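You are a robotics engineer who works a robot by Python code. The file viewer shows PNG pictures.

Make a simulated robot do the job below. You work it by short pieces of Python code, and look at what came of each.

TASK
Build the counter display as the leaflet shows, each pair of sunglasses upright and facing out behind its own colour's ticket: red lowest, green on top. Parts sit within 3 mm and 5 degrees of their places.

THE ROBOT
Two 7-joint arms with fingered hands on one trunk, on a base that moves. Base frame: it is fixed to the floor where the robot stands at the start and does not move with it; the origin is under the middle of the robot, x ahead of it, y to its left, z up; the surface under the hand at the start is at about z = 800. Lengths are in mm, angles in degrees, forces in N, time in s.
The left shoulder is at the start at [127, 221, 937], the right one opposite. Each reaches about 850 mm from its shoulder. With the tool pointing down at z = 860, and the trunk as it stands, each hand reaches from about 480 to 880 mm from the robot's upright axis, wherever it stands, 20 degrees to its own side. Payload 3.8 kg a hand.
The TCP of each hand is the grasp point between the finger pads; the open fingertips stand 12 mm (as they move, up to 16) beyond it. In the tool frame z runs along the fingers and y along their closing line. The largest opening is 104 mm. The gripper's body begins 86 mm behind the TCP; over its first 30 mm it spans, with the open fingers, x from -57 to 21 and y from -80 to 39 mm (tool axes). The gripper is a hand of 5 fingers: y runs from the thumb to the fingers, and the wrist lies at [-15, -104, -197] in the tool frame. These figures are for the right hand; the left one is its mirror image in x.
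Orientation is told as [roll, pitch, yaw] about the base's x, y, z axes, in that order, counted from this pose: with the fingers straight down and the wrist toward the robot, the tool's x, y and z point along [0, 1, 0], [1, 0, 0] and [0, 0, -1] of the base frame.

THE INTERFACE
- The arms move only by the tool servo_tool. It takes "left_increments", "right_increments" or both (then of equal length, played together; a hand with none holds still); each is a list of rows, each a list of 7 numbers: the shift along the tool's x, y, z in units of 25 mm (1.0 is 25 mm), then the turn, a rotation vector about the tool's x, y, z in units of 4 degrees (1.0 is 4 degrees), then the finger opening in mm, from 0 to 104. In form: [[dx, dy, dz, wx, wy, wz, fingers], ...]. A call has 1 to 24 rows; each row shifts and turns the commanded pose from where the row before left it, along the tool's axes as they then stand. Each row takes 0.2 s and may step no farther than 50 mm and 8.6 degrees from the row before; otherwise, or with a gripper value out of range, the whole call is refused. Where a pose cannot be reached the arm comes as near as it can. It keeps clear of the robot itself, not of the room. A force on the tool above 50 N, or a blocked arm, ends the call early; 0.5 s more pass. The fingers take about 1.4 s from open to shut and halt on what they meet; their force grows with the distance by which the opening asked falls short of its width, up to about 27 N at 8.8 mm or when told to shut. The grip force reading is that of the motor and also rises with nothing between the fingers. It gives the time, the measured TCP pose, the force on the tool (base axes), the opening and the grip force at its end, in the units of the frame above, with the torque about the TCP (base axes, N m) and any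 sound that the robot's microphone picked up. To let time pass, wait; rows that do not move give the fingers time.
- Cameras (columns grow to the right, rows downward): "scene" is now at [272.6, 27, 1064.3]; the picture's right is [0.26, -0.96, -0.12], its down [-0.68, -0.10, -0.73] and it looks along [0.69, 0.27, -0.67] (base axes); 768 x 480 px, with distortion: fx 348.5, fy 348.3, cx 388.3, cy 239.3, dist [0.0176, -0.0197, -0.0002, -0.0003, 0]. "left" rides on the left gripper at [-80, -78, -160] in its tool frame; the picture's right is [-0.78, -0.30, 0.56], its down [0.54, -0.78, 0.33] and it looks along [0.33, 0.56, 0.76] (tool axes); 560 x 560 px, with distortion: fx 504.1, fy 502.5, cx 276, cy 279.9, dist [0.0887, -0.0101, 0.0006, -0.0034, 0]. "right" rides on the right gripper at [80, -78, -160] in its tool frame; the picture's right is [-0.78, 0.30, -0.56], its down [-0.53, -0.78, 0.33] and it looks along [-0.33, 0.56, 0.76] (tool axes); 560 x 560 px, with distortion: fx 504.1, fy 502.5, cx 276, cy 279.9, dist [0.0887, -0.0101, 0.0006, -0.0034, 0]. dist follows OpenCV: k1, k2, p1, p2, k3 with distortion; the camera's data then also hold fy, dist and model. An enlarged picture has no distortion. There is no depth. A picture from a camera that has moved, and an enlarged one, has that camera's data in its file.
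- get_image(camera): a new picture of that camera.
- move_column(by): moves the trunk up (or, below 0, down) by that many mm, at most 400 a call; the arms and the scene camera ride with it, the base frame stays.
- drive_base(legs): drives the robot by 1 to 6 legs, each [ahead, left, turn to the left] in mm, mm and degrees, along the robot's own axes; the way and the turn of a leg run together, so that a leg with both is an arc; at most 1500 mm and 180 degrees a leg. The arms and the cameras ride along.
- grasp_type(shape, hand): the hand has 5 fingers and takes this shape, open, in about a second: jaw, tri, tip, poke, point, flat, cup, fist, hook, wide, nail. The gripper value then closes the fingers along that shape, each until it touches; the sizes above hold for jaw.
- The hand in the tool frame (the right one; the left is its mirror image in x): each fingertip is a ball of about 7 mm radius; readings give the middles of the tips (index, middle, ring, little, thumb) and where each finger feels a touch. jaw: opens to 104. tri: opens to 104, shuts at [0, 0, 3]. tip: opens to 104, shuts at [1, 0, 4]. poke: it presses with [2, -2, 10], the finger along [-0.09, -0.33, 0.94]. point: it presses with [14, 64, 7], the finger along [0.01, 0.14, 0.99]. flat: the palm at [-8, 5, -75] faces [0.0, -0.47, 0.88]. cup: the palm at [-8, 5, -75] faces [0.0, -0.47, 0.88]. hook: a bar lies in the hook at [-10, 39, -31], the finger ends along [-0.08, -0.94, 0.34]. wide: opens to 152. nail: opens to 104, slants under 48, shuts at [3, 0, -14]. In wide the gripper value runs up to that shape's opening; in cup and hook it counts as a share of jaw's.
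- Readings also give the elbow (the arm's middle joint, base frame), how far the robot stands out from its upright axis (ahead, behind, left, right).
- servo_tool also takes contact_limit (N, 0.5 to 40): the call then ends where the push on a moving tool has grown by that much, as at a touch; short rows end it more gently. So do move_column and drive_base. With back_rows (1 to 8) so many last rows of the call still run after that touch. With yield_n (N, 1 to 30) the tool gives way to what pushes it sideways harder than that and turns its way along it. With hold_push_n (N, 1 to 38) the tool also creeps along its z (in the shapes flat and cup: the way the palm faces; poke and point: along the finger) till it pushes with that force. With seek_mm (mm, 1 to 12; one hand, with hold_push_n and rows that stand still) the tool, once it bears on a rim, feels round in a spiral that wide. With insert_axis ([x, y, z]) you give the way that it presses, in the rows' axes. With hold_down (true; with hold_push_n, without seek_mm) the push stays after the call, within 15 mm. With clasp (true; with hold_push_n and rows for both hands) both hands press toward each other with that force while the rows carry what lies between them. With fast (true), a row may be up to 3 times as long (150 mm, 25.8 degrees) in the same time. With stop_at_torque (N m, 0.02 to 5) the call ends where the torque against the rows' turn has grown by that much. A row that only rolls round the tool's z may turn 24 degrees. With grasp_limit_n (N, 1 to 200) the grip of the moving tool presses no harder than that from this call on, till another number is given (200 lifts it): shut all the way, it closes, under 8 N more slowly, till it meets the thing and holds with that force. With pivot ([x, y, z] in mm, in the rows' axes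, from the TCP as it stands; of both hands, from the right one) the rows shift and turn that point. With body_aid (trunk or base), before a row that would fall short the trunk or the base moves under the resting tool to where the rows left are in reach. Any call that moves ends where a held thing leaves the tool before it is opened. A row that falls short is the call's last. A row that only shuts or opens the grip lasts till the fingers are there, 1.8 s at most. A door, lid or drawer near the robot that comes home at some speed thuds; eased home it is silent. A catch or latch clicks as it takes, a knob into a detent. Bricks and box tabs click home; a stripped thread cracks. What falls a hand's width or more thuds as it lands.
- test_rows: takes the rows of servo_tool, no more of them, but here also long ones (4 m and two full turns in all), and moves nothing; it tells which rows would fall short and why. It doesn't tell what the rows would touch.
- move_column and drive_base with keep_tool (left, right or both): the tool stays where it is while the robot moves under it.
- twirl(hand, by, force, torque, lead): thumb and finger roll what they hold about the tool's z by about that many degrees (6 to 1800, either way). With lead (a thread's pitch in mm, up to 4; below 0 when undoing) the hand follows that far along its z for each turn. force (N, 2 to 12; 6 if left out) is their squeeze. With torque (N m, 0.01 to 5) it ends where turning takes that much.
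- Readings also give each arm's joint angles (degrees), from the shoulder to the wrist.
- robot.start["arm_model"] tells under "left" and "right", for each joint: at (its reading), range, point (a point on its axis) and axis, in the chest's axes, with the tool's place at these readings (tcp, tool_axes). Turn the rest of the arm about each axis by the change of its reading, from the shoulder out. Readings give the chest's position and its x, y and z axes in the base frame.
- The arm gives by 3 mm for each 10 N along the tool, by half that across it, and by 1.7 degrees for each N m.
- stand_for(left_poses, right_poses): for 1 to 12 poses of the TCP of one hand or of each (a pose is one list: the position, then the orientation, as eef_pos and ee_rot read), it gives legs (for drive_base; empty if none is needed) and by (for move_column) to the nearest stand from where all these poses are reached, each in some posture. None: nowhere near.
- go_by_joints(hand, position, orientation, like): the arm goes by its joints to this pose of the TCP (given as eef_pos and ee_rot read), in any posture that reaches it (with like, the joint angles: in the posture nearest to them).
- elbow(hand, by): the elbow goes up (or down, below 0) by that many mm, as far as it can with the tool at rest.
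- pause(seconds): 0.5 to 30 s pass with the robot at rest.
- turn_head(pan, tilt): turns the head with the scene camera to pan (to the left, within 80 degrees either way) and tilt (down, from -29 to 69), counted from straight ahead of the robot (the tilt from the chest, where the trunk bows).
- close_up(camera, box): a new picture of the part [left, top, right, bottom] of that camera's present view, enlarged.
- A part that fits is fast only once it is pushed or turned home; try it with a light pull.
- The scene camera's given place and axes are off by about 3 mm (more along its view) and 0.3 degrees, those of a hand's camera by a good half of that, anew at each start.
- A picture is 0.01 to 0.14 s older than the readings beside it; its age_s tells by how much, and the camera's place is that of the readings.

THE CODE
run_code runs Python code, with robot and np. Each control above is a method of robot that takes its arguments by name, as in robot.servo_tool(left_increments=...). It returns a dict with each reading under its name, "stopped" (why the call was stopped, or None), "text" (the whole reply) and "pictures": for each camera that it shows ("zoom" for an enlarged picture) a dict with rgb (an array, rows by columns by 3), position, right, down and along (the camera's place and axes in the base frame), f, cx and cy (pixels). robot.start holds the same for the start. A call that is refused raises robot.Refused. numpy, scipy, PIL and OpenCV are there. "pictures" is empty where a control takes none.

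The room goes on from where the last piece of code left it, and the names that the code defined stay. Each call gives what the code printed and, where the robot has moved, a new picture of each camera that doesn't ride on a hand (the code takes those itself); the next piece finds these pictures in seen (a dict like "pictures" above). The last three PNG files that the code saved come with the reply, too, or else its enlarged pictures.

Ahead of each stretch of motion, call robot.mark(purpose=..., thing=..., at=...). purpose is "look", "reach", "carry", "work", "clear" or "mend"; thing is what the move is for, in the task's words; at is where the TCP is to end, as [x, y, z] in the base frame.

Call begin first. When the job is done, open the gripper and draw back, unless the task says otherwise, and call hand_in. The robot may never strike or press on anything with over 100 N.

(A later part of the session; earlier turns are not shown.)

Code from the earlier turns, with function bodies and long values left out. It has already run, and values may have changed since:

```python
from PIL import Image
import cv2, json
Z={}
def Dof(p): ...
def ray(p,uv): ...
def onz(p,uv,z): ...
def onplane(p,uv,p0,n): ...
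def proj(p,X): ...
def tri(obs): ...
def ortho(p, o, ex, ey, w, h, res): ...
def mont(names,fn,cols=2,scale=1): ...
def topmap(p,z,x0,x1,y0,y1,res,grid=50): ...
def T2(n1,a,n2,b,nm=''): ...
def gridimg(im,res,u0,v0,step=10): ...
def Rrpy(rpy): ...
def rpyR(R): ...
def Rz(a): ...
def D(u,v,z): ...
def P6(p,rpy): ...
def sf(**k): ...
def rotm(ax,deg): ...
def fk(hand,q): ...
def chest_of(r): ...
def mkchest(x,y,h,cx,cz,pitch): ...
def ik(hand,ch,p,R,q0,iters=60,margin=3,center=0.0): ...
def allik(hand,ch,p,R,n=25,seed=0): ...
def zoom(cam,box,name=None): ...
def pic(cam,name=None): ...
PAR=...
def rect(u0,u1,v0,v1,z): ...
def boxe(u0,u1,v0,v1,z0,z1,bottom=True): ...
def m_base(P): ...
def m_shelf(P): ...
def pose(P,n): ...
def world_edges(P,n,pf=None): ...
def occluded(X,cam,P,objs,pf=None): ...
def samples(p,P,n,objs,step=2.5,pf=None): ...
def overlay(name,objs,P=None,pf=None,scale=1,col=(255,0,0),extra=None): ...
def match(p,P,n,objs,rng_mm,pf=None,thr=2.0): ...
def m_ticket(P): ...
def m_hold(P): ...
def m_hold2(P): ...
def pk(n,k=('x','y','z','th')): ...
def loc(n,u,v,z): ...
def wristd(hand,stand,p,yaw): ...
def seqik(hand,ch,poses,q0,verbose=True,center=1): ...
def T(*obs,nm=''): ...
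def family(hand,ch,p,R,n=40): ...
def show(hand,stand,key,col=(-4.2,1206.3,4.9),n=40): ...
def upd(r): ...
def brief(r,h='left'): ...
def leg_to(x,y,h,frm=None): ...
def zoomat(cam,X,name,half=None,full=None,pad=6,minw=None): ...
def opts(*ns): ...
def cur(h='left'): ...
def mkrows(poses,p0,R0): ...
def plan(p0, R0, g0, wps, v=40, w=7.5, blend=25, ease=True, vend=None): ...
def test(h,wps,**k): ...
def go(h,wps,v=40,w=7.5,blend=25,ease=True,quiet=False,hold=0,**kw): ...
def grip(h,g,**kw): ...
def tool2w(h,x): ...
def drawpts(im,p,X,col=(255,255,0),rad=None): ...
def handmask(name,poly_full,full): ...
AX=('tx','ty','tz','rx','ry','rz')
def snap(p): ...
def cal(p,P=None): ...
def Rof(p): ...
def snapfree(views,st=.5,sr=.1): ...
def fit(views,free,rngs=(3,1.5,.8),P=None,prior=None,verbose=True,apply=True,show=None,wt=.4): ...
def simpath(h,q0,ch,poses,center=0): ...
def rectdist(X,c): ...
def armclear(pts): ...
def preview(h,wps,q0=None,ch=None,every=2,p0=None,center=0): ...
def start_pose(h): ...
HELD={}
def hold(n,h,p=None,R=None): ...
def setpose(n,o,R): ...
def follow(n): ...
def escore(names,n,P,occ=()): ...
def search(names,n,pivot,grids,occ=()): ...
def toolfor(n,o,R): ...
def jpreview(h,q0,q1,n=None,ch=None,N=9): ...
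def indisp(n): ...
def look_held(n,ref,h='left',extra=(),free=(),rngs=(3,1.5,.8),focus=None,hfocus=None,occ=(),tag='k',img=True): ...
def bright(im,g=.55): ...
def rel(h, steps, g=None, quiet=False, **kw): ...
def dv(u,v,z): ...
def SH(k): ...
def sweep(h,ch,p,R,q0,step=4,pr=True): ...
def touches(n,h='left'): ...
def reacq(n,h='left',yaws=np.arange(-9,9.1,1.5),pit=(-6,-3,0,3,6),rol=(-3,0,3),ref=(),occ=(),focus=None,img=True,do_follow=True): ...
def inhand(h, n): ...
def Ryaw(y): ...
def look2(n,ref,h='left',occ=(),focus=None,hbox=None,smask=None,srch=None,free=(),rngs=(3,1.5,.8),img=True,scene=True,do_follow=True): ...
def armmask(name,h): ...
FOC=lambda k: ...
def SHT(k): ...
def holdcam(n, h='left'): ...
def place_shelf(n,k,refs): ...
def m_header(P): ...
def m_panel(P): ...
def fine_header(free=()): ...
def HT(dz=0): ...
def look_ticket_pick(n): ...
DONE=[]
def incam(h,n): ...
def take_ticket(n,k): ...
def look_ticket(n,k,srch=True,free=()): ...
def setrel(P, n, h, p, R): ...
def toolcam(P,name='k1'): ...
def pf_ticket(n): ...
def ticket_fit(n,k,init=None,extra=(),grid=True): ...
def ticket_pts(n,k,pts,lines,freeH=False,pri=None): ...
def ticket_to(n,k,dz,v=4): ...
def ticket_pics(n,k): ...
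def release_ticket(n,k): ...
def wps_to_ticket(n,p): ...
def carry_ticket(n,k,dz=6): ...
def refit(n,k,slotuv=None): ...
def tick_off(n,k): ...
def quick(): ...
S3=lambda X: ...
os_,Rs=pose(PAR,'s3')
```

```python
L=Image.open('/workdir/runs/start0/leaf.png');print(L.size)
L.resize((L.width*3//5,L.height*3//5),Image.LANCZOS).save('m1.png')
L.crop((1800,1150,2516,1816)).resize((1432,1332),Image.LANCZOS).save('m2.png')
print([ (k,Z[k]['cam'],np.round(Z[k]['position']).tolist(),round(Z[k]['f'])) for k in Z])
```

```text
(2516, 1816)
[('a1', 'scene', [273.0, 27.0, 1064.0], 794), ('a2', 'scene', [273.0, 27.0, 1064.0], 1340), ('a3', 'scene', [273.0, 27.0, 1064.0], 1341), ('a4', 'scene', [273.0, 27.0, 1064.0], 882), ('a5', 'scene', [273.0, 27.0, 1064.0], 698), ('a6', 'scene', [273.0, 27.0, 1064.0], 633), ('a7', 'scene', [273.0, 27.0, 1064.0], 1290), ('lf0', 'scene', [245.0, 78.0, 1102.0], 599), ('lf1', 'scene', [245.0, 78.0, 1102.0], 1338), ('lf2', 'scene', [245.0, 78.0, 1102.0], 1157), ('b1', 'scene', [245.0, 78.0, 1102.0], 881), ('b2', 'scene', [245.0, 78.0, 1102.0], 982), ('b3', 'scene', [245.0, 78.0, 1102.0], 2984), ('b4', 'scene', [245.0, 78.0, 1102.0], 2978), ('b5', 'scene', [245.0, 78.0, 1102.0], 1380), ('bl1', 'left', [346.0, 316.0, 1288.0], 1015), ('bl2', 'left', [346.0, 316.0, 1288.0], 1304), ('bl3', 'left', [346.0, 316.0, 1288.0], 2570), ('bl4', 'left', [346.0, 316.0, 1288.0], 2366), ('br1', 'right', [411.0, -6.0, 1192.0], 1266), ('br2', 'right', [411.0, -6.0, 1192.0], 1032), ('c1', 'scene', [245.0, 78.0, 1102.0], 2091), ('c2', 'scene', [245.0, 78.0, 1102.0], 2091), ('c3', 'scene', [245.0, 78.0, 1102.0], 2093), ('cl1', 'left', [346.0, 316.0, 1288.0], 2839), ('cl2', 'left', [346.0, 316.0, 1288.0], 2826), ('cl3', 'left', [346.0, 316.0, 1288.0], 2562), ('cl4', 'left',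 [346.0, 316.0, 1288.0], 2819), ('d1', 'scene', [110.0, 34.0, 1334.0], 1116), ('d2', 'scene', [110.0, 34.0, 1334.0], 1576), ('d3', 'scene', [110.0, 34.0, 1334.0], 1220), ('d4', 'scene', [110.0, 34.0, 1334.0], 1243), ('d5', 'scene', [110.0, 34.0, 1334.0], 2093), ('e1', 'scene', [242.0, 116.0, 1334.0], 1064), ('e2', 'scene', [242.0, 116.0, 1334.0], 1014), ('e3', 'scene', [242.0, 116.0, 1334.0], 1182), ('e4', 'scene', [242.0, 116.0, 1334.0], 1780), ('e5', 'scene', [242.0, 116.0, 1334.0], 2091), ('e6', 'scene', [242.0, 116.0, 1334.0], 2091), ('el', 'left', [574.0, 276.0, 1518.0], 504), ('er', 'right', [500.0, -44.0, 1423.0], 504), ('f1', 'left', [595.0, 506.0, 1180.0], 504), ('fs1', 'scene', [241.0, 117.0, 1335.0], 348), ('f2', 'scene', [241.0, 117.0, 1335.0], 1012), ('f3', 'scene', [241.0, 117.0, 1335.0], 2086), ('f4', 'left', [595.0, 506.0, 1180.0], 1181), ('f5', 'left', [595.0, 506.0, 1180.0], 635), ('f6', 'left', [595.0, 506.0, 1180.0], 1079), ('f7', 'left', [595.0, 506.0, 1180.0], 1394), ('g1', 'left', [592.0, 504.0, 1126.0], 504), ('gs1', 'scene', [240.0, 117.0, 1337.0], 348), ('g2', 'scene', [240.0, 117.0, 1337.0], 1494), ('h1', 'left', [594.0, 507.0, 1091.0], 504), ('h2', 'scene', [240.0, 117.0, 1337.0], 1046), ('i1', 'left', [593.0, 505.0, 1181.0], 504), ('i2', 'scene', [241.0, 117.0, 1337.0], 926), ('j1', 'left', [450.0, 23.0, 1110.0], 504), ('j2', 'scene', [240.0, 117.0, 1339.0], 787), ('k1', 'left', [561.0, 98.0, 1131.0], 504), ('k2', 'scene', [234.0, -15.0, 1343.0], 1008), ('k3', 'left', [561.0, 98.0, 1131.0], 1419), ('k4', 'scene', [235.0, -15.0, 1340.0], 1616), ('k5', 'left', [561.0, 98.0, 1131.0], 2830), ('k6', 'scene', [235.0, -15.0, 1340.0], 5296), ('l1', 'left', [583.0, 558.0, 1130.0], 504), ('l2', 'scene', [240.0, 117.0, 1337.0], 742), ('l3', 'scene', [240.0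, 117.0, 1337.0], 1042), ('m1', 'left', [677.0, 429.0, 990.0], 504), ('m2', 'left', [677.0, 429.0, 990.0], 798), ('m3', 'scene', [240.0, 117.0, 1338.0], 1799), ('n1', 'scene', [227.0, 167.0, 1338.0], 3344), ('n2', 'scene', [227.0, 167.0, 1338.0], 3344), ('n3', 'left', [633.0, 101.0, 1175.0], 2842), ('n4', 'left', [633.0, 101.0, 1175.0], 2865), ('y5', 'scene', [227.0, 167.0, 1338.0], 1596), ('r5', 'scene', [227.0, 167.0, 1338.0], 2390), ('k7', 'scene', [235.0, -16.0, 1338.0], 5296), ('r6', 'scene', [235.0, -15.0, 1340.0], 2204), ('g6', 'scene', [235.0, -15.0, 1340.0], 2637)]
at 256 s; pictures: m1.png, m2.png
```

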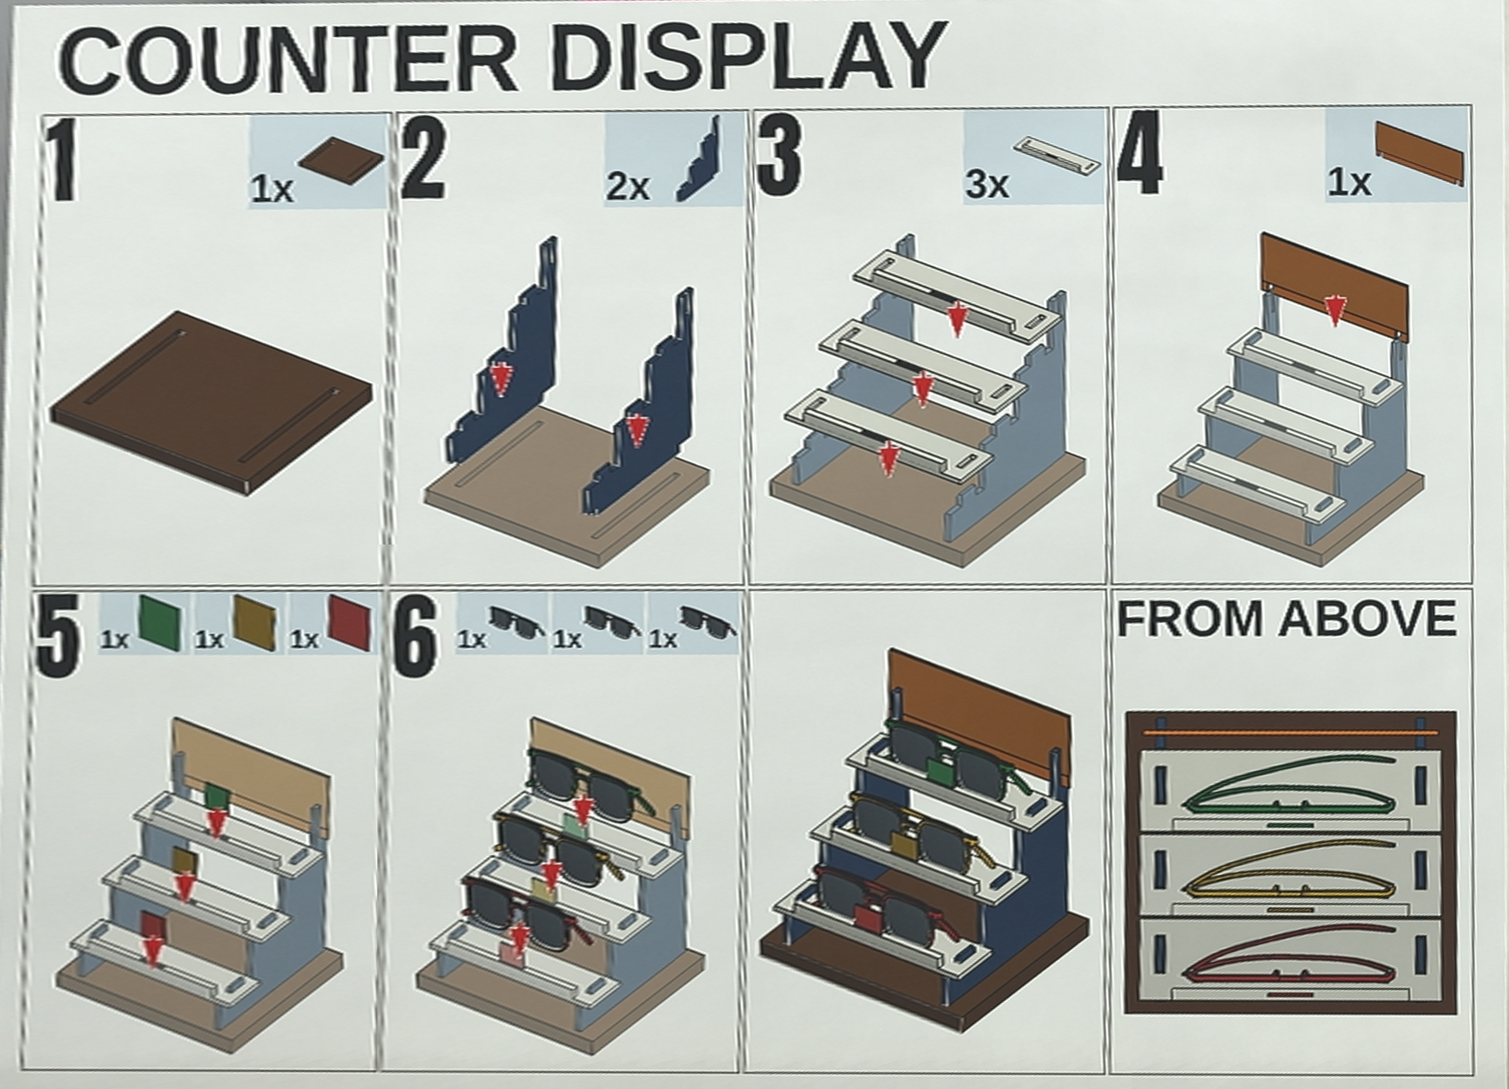

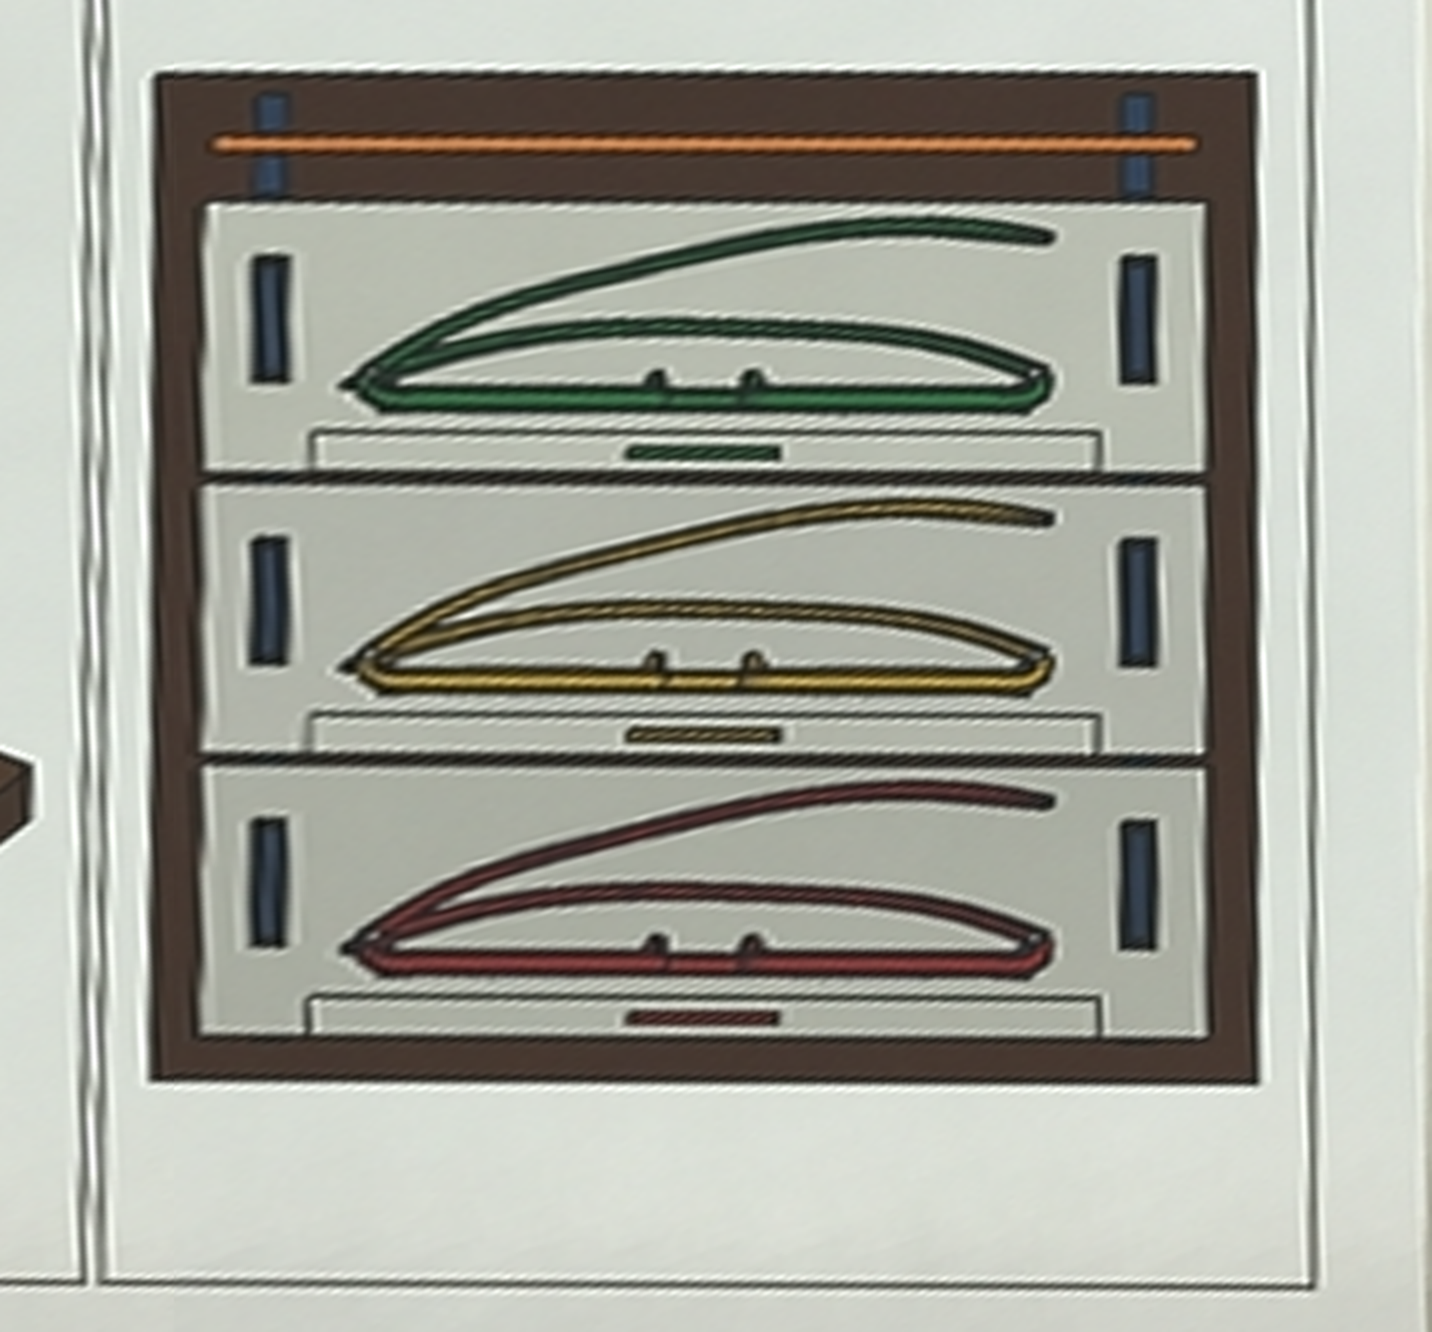

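```python
Y={}
Y['h_near']=T(('a4',(157,308)),('b2',(267,301)),('d2',(181,282)),('y5',(350,434)),nm='near hinge')
Y['h_far']=T(('a4',(336,53)),('b2',(454,42)),('d2',(300,39)),('y5',(324,36)),nm='far hinge')
Y['tip_out']=T(('a4',(287,387)),('b2',(384,449)),('d2',(260,365)),('y5',(467,460)),nm='outer tip')
Y['tip_in']=T(('a4',(375,110)),('b2',(480,115)),('y5',(346,78)),nm='inner tip')
Y['bridge']=T(('a4',(256,171)),('b2',(363,164)),('d2',(235,159)),('y5',(324,233)),nm='bridge')
RD={}
RD['hR']=T(('a7',(294,113)),('b3',(554,168)),('bl4',(399,85)),('r5',(513,152)),('r6',(544,112)),nm='red hinge right')
RD['hL']=T(('bl4',(92,389)),('r5',(110,216)),nm='red hinge left')
RD['tip_in']=T(('a7',(326,188)),('b3',(615,335)),('bl4',(493,153)),('r5',(571,246)),('r6',(626,197)),nm='red inner tip')
RD['bridge']=T(('a7',(191,131)),('b3',(272,215)),('r5',(326,190)),('r6',(343,165)),nm='red bridge')
print(onz(cal(Z['r5']),(146,362),803))
GN={}
GN['hR']=T(('b4',(503,165)),('bl3',(328,167)),('g6',(98,192)),nm='green hinge right')
GN['tip']=T(('bl3',(400,127)),('g6',(302,184)),nm='green outer tip')
GN['bridge']=T(('b4',(275,196)),('bl3',(160,362)),('a1',(143,313)),nm='green bridge')
print(onz(cal(Z['a1']),(57,311),840))
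```

```text
near hinge [379.5 275.1 842.4] [array([-0.5,  1.1]), array([ 0.3, -1.4]), array([-1.3,  1. ]), array([ 1.3, -2.1])]
far hinge [513.1 293.  841.2] [array([-0., -1.]), array([0.4, 1.1]), array([ 0.2, -0.3]), array([-0.5,  0.7])]
outer tip [381.1 246.7 799.5] [array([ 0.6, -0.1]), array([-1.6, -0.1]), array([-0.9,  0.4]), array([ 1.4, -1.8])]
inner tip [517.8 293.4 801.8] [array([-0.5, -0.4]), array([0.2, 1.1]), array([ 0.1, -0.7])]
bridge [445.3 288.5 836.7] [array([-1.6,  0.9]), array([-1.2,  1.7]), array([-0.3,  0.4]), array([ 1.7, -4.8])]
red hinge right [928.5 446.  841.6] [array([ 0.3, -0.1]), array([1.1, 0. ]), array([-2.3, -0.5]), array([ 2.3, -1.1]), array([-1.8,  3. ])]
red hinge left [897.  571.3 852. ] [array([0.9, 2.3]), array([ 0.4, -2.2])]
red inner tip [927.6 439.6 799.9] [array([0.1, 0.2]), array([-3.2, -0.5]), array([-1.2, -2.3]), array([ 0.1, -0.2]), array([2.1, 2. ])]
red bridge [925.3 513.7 834.7] [array([ 0.3, -0.2]), array([-2.3, -1.6]), array([-2.1, -1.5]), array([4.6, 2.4])]
[878.9 576.4 803. ]
green hinge right [666.8 573.6 842.9] [array([-1.2, -1.9]), array([-1.8, -0.7]), array([4.6, 2.3])]
green outer tip [693.3 573.4 802.3] [array([-0.5, -1.4]), array([-0.3,  1.5])]
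green bridge [653.8 637.9 836.2] [array([11.3, -4.9]), array([-1.7, -7.3]), array([-5.8,  3.8])]
[651.9 714.6 840. ]
at 256 s; pictures: none, as the robot has not moved
```

```python
hv=Y['h_far']-Y['h_near'];thy=np.degrees(np.arctan2(hv[1],hv[0]))-90;Ry=Rz(thy);oy=(Y['h_far']+Y['h_near'])/2;oy[2]=799.5;oy=oy-Ry[:,0]*4.5
print(thy,oy)
for k,v in Y.items(): print(k,Ry.T@(v-oy))
def gortho(name,o,R,u=0,res=8):
    im=ortho(cal(Z[name]),o+R@np.array([u,80,56.]),-R[:,1],-R[:,2],160,62,res)
    for v in range(-80,81,10): cv2.line(im,(int((80-v)*res),0),(int((80-v)*res),8),(0,0,255),1);cv2.putText(im,str(v),(int((80-v)*res)+2,18),0,.4,(0,0,255))
    for z in range(0,56,10): cv2.line(im,(0,int((56-z)*res)),(8,int((56-z)*res)),(0,0,255),1);cv2.putText(im,str(z),(10,int((56-z)*res)+4),0,.4,(0,0,255))
    return im
# red and green first guesses
def guess(hR,br,sg):
    d=br-hR;d[2]=0;d/=np.linalg.norm(d);return d
print(np.degrees(np.arctan2(*(RD['hR']-RD['bridge'])[[1,0]])),np.degrees(np.arctan2(*(GN['bridge']-GN['hR'])[[1,0]])))
thr=np.degrees(np.arctan2(*(RD['hR']-RD['bridge'])[[1,0]]))-90+3.8;Rr=Rz(thr);orr=RD['hR']-Rr@[4.5,67.4,42.2]
thg=np.degrees(np.arctan2(*(GN['bridge']-GN['hR'])[[1,0]]))-90-3.8;Rg=Rz(thg);og=GN['hR']-Rg@[4.5,-67.4,42.2]
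print(thr,orr,thg,og)
mont([gortho('a4',oy,Ry),gortho('b3',orr,Rr),gortho('b4',og,Rg)],'m1.png',cols=1)
```

```text
-82.3822927016921 [445.7 288.5 799.5]
h_near [  4.5 -67.4  42.9]
h_far [ 4.5 67.4 41.7]
tip_out [ 32.9 -69.6   0. ]
tip_in [ 4.7 72.1  2.3]
bridge [ 0.  -0.4 37.2]
-87.30637897053192 101.38522800144611
-173.5063789705319 [925.3 513.5 799.4] 7.585228001446109 [653.4 639.8 800.7]
at 256 s; pictures: m1.png
```

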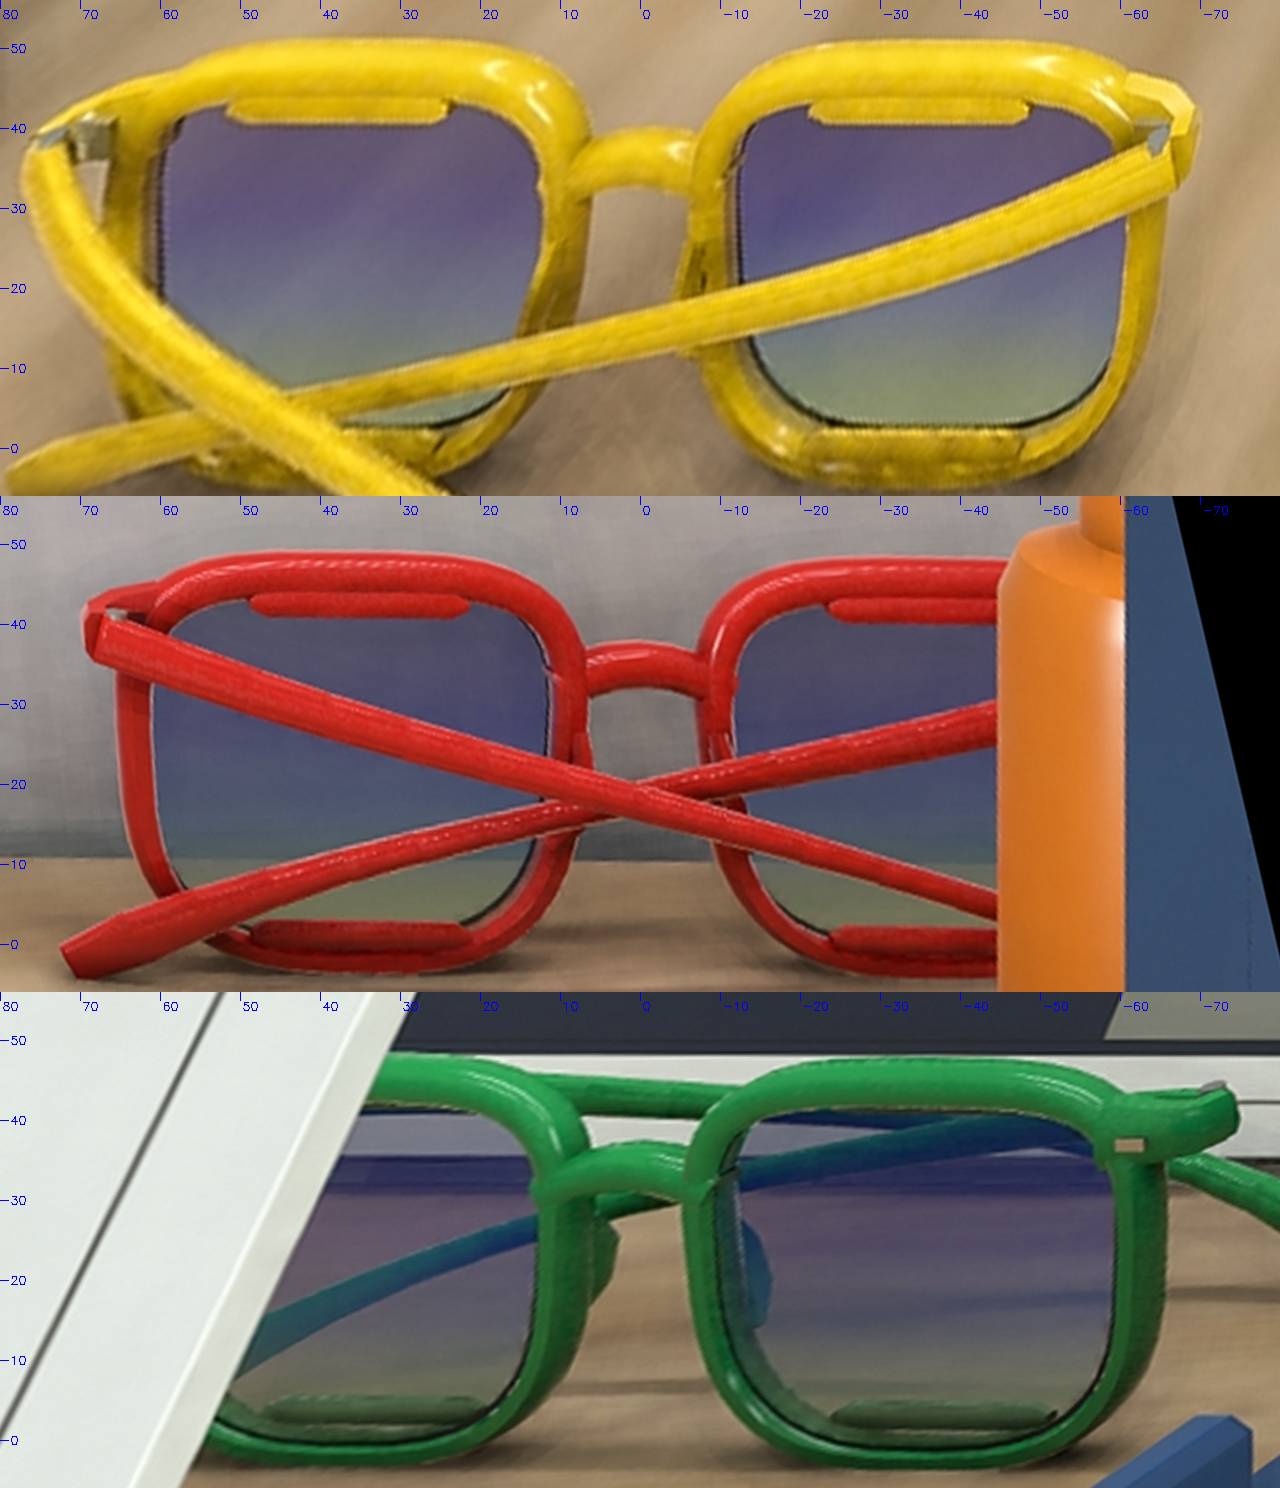

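```python
from scipy.interpolate import CubicSpline
from scipy.ndimage import map_coordinates
GS=dict(rim=np.array([(9,35.5),(10.5,43),(16,47.4),(26,48.7),(45,48.7),(55,47.2),(61,42.5),(63.2,34),(63,22),(61.8,12.5),(58,6),(52,2.6),(43,1.5),(28,1.5),(20,3),(14,7.5),(10.5,15.5),(9,25)],float),
 ti=np.array([(5,-66,42),(9,-55,39),(12.5,-40,35),(14.7,-15,29),(14.7,5,24),(13.5,25,18.5),(10,48,11.5),(7,62,7),(4.5,71,3.5)],float),
 to=np.array([(6,66,42),(13,55,39),(21,35,34),(27.5,10,28),(32.5,-15,22),(34.7,-40,14),(34.2,-55,9),(32.6,-68,3.5)],float),
 br=np.array([(0,-6,36),(0,0,37.3),(0,6,36)],float))
def gcurves(G=None):
    G=G or GS;out=[]
    r=np.vstack([G['rim'],G['rim'][:1]]);t=np.arange(len(r));cs=CubicSpline(t,r,bc_type='periodic');tt=np.linspace(0,len(r)-1,72,endpoint=False);P=cs(tt);dP=cs(tt,1)
    rad=np.interp(P[:,1],[0,10,38,46],[1.9,2.1,2.2,2.6])
    for s in(1,-1): out.append((np.c_[0*tt,s*P[:,0],P[:,1]],np.c_[0*tt,s*dP[:,0],dP[:,1]],rad))
    for k,n,rr in(('ti',50,2.0),('to',50,2.0),('br',5,2.4)):
        t=np.arange(len(G[k]));cs=CubicSpline(t,G[k],bc_type='natural');tt=np.linspace(0,len(t)-1,n);out.append((cs(tt),cs(tt,1),np.full(n,rr)))
    X=np.vstack([o[0] for o in out]);Tn=np.vstack([o[1] for o in out]);Tn/=np.linalg.norm(Tn,axis=1)[:,None]
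    return X,Tn,np.concatenate([o[2] for o in out]),np.concatenate([np.full(len(o[0]),i) for i,o in enumerate(out)])
def gmask(p,col):
    k='gm'+col
    if k not in p:
        a=cv2.GaussianBlur(p['rgb'].astype(np.float32),(0,0),.7)+4;R_,G_,B_=a[...,0],a[...,1],a[...,2]
        if col=='r': m=np.minimum((1-np.maximum(G_,B_)/R_-.48)/.2,(.22-(G_-B_)/R_)/.1)
        if col=='y': m=np.minimum((1-B_/np.maximum(R_,1)-.6)/.2,(G_/R_-.6)/.1)
        if col=='g': m=np.minimum((1-R_/G_-.33)/.25,(1-B_/G_-.2)/.15)
        p[k]=np.clip(m+.5,0,1)
    return p[k]
def gmatch(name,n,P,rng,G=None,pf=None):
    p=Z[name];q=cal(p,P);X,Tn,rad,cid=gcurves(G);o,R=(pf or pose)(P,n);W=X@R.T+o;m=gmask(p,n[1])
    dep=(W-q['position'])@np.array(q['along']);uv=proj(q,W);tg=proj(q,W+Tn@R.T*.5)-uv;ppm=q['f']/dep;ln=np.linalg.norm(tg,axis=1);tg/=ln[:,None];nr=np.c_[-tg[:,1],tg[:,0]]
    H,Wd=m.shape;idx=[];tgt=[]
    for i in range(len(X)):
        if dep[i]<40 or ln[i]/ppm[i]<.2: continue
        s=np.arange(-(rng+rad[i]+2.5),rng+rad[i]+2.5,.1);pts=uv[i]+nr[i]*s[:,None]*ppm[i]
        if pts.min()<1 or pts[:,0].max()>Wd-2 or pts[:,1].max()>H-2: continue
        v=map_coordinates(m,pts[:,::-1].T,order=1)>.5
        if 'gk' in p and p['gk'][int(uv[i,1]),int(uv[i,0])]: continue
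        d=np.diff(v.astype(int));up=np.where(d==1)[0];dn=np.where(d==-1)[0];best=None
        for a in up:
            b=dn[dn>a]
            if len(b)==0: continue
            w=s[b[0]]-s[a];c=(s[b[0]]+s[a])/2+.05
            if abs(w-2*rad[i])<1.3 and abs(c)<rng and (best is None or abs(c)<abs(best)): best=c
        if best is not None: idx.append(i);tgt.append(uv[i]+nr[i]*best*ppm[i])
    idx=np.array(idx,int);return dict(v=name,n=n,idx=idx,tgt=np.array(tgt).reshape(-1,2),nr=nr[idx],ppm=ppm[idx])
def gdraw(name,n,P=None,col=(0,255,255),im=None,m=None,pf=None):
    P=P or PAR;im=Z[name]['rgb'].copy() if im is None else im;X=gcurves()[0];o,R=(pf or pose)(P,n);q=cal(Z[name],P);W=X@R.T+o;W=W[(W-q['position'])@np.array(q['along'])>40]
    for u,v in proj(q,W): cv2.circle(im,(int(round(u*8)),int(round(v*8))),9,col,-1,cv2.LINE_AA,3)
    if m is not None:
        for u,v in m['tgt']: cv2.circle(im,(int(round(u*8)),int(round(v*8))),9,(0,0,0),-1,cv2.LINE_AA,3)
    return im
setpose('gy',oy-[0,0,2],Ry);setpose('gr',orr-[0,0,2.5],Rr);setpose('gg',og-[0,0,3],Rg)
mont([gdraw(v,'gy',m=gmatch(v,'gy',PAR,2.5)) for v in['a4','b2','d2','y5']],'m1.png')
mont([gdraw(v,'gr',m=gmatch(v,'gr',PAR,2.5)) for v in['b3','bl4','r5','r6']],'m2.png')
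mont([gdraw(v,'gg',m=gmatch(v,'gg',PAR,2.5)) for v in['b4','bl3','a1','g6']],'m3.png')
```

```text
at 256 s; pictures: m1.png, m2.png, m3.png
```

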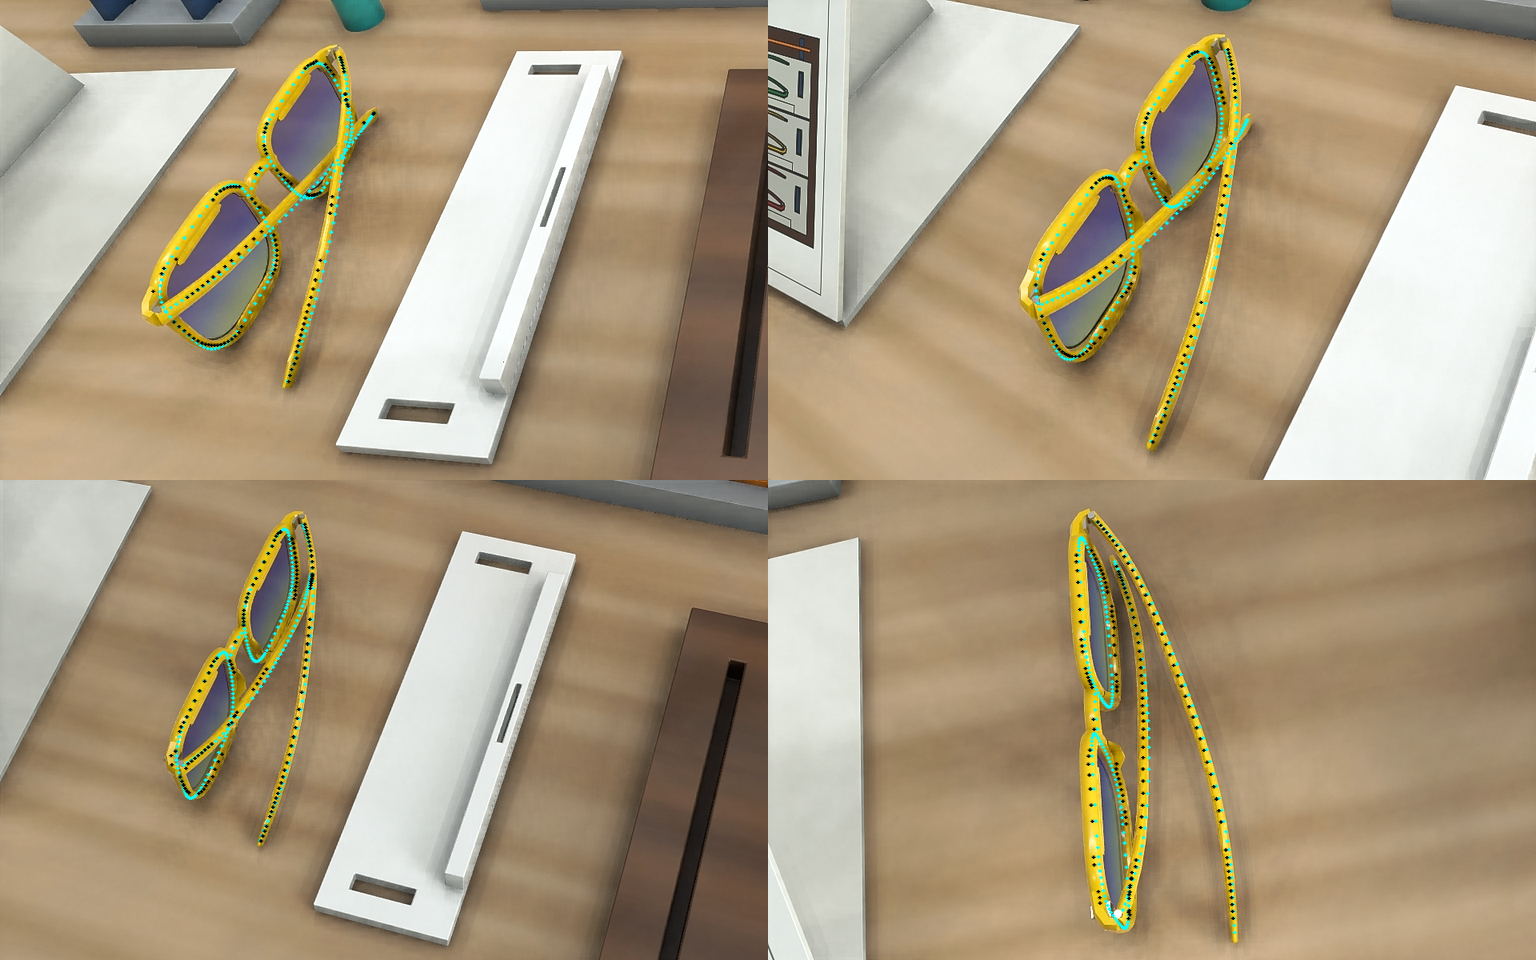

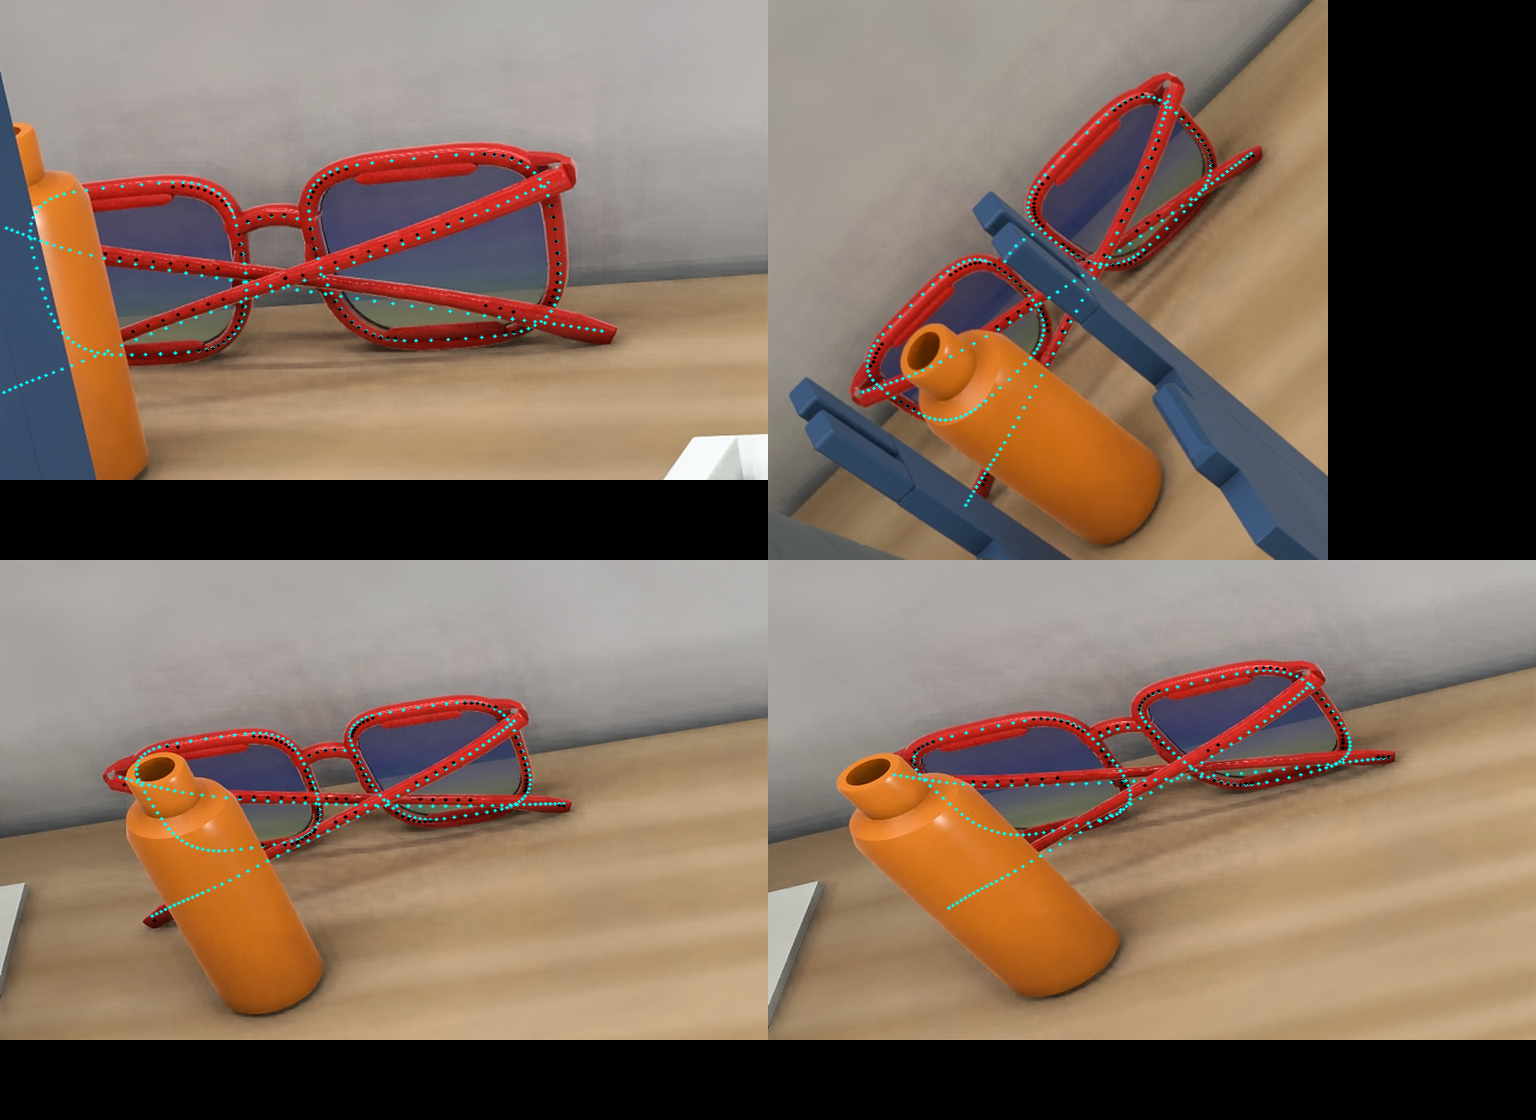

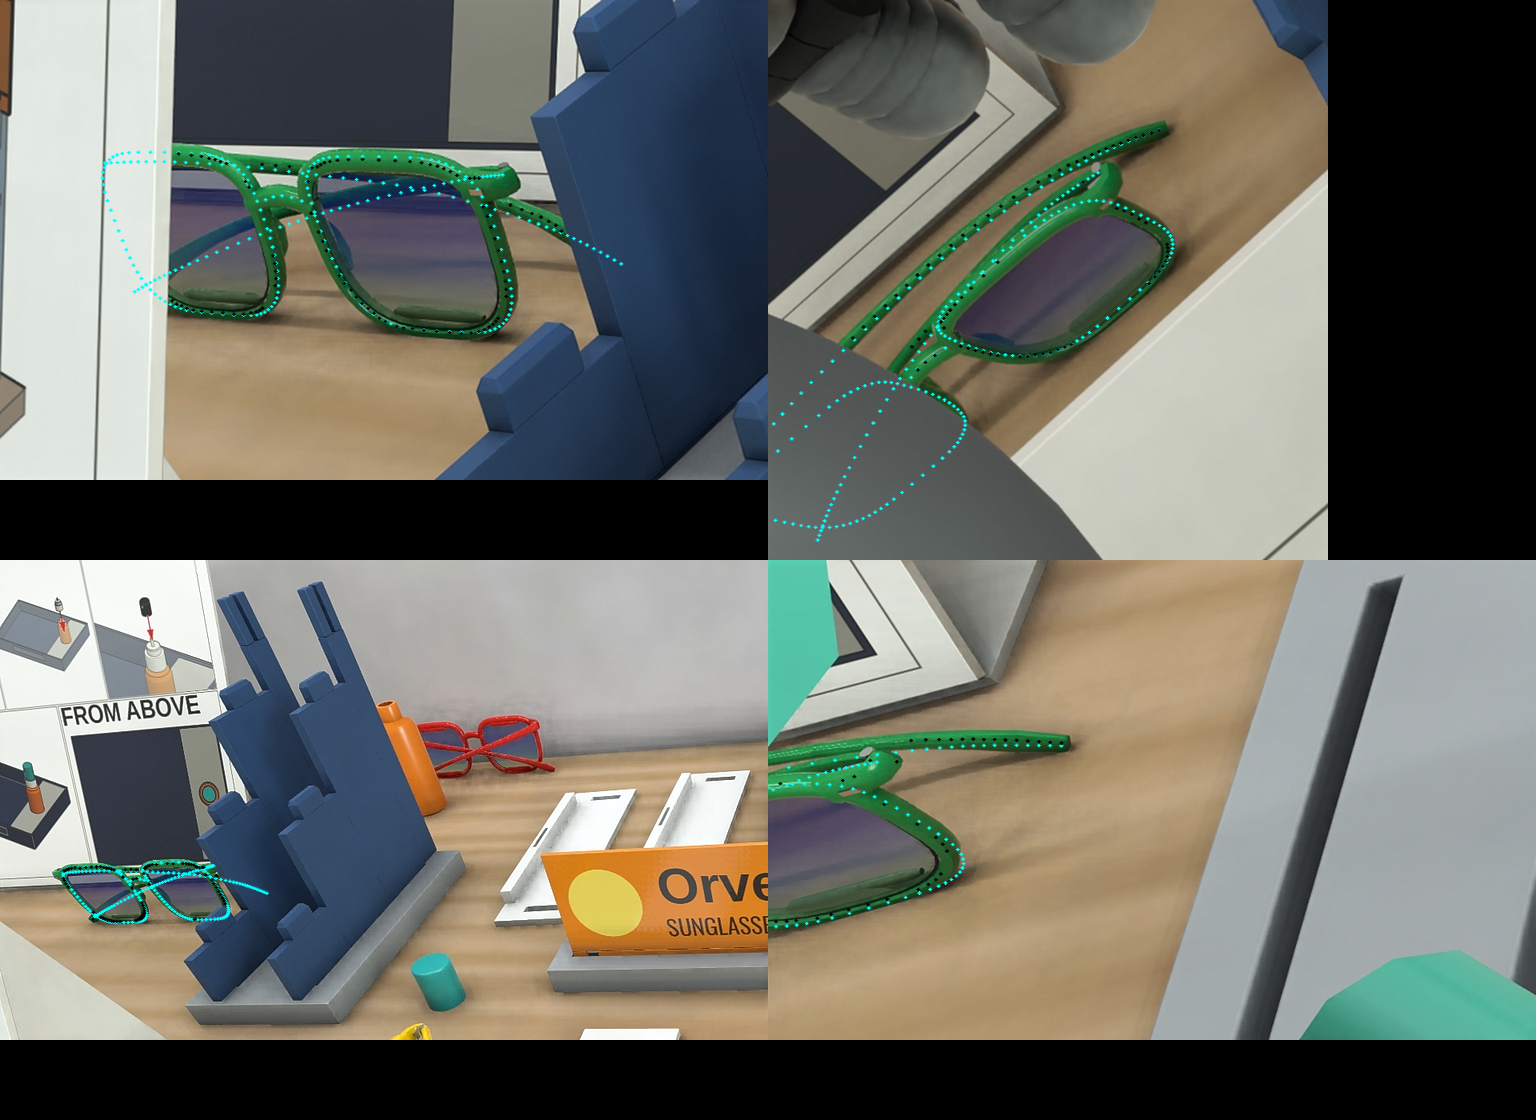

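```python
PK=('x','y','z','ro','pi','th')
def gfit(views,prior,rngs=(2.5,1.5,1),shape=False,pf=None,extra=None,verbose=True,wt=.35):
    free=list(prior);G0={k:v.copy() for k,v in GS.items()};sk=list(GS) if shape else []
    def unpack(x):
        P=dict(PAR);P.update(zip(free,x));G=dict(GS);i=len(free)
        for k in sk: G[k]=x[i:i+G0[k].size].reshape(G0[k].shape);i+=G0[k].size
        return P,G
    x=np.r_[[PAR.get(k,0.) for k in free],np.concatenate([G0[k].ravel() for k in sk]) if sk else []]
    pm=np.r_[[prior[k][0] for k in free],x[len(free):]];ps=np.r_[[prior[k][1] for k in free],np.full(len(x)-len(free),1.2)]
    for rng in rngs:
        P,G=unpack(x);M=[gmatch(v,n,P,rng,G,pf) for v,n in views];M=[m for m in M if len(m['idx'])]
        def raw(x):
            P,G=unpack(x);X=gcurves(G)[0];out=[]
            for m in M:
                o,R=(pf or pose)(P,m['n']);out.append(((proj(cal(Z[m['v']],P),X[m['idx']]@R.T+o)-m['tgt'])*m['nr']).sum(1)/m['ppm'])
            return out
        sg=max(.2,rng/4)
        for outer in range(2):
            e0=np.concatenate(raw(x));J=np.array([(np.concatenate(raw(x+np.eye(len(x))[i]*1e-3))-e0)/1e-3 for i in range(len(x))]).T;dx=np.zeros(len(x))
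            for it in range(20):
                e=e0+J@dx;s_=sg*max(1,3-it*.3) if outer==0 else sg;w=wt**2/sg**2/(1+(e/s_)**2)
                Hs=J.T@(J*w[:,None])+np.diag(1/ps**2);dx=np.linalg.solve(Hs,-J.T@(w*e0)-(x-pm)/ps**2)
            x=x+dx
    P,G=unpack(x);PAR.update(P);GS.update(G);sd=np.sqrt(np.diag(np.linalg.inv(Hs)))
    if verbose:
        print(' '.join('%s=%.2f(%.2f)'%(k,P[k],s) for k,s in zip(free,sd) if not(k[0]=='n' and k[1].isdigit())))
        print(' '.join('%s/%s:%d,%.2f'%(m['v'],m['n'],len(o),np.median(np.abs(o))) for m,o in zip(M,raw(x))))
    return M
GV=[(v,'gy') for v in['a4','b2','d2','y5']]+[(v,'gr') for v in['a7','b3','bl4','r5','r6','e2']]+[(v,'gg') for v in['b4','bl3','a1','g6']]
pr={}
for n in('gy','gr','gg'):
    for k,s in zip(PK,(5,5,2,.5,3,5)): pr[n+k]=(PAR[n+k],s)
for v,n in GV:
    s=snap(Z[v])
    for a in AX: PAR.setdefault(s+a,0.);pr[s+a]=(PAR[s+a],.4 if a[0]=='t' else .06)
GS0={k:v.copy() for k,v in GS.items()};PAR_bak=dict(PAR)
M=gfit(GV,pr,rngs=(2.5,1.5,1,.8),shape=True)
for k in GS: print(k,np.round(GS[k],1).tolist())
mont([gdraw(v,'gy',m=gmatch(v,'gy',PAR,1)) for v in['a4','b2','d2','y5']],'m1.png')
mont([gdraw(v,'gr',m=gmatch(v,'gr',PAR,1)) for v in['b3','bl4','r5','r6']],'m2.png')
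mont([gdraw(v,'gg',m=gmatch(v,'gg',PAR,1)) for v in['b4','bl3','a1','g6']],'m3.png')
```

```text
gyx=446.54(0.44) gyy=287.01(0.45) gyz=798.14(0.65) gyro=0.72(0.18) gypi=-2.94(0.19) gyth=-83.13(0.10) grx=923.13(1.16) gry=512.77(0.76) grz=797.72(0.75) grro=0.13(0.16) grpi=-1.79(0.34) grth=-172.73(0.26) ggx=654.64(0.74) ggy=641.51(0.96) ggz=797.98(0.74) ggro=0.32(0.16) ggpi=-1.51(0.29) ggth=7.40(0.17)
a4/gy:127,0.08 b2/gy:111,0.09 d2/gy:138,0.13 y5/gy:158,0.13 a7/gr:98,0.07 b3/gr:105,0.05 bl4/gr:95,0.08 r5/gr:96,0.06 r6/gr:81,0.08 e2/gr:90,0.08 b4/gg:95,0.14 bl3/gg:81,0.11 a1/gg:76,0.13 g6/gg:42,0.12
rim [[8.8, 35.5], [11.3, 42.4], [16.5, 46.1], [26.1, 47.6], [45.0, 47.8], [54.7, 46.3], [60.8, 42.4], [63.1, 34.0], [62.8, 22.0], [61.1, 12.8], [57.3, 6.4], [52.2, 2.6], [42.8, 0.4], [28.1, 1.2], [19.7, 3.0], [14.1, 7.5], [10.5, 15.5], [9.1, 25.0]]
ti [[5.6, -66.4, 41.2], [9.6, -55.5, 38.6], [12.5, -39.8, 35.2], [13.7, -14.8, 30.2], [14.1, 5.4, 26.0], [13.1, 25.8, 20.8], [9.1, 48.3, 13.0], [5.6, 61.6, 6.6], [5.0, 70.8, 3.0]]
to [[6.0, 66.2, 41.7], [12.6, 55.0, 38.1], [20.4, 34.9, 33.8], [26.8, 9.7, 28.7], [32.1, -15.4, 22.9], [34.4, -40.4, 15.5], [33.9, -55.2, 9.2], [32.6, -67.5, 2.6]]
br [[-0.1, -6.0, 36.0], [-0.3, -0.0, 37.0], [-0.3, 6.1, 36.2]]
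at 256 s; pictures: m1.png, m2.png, m3.png
```

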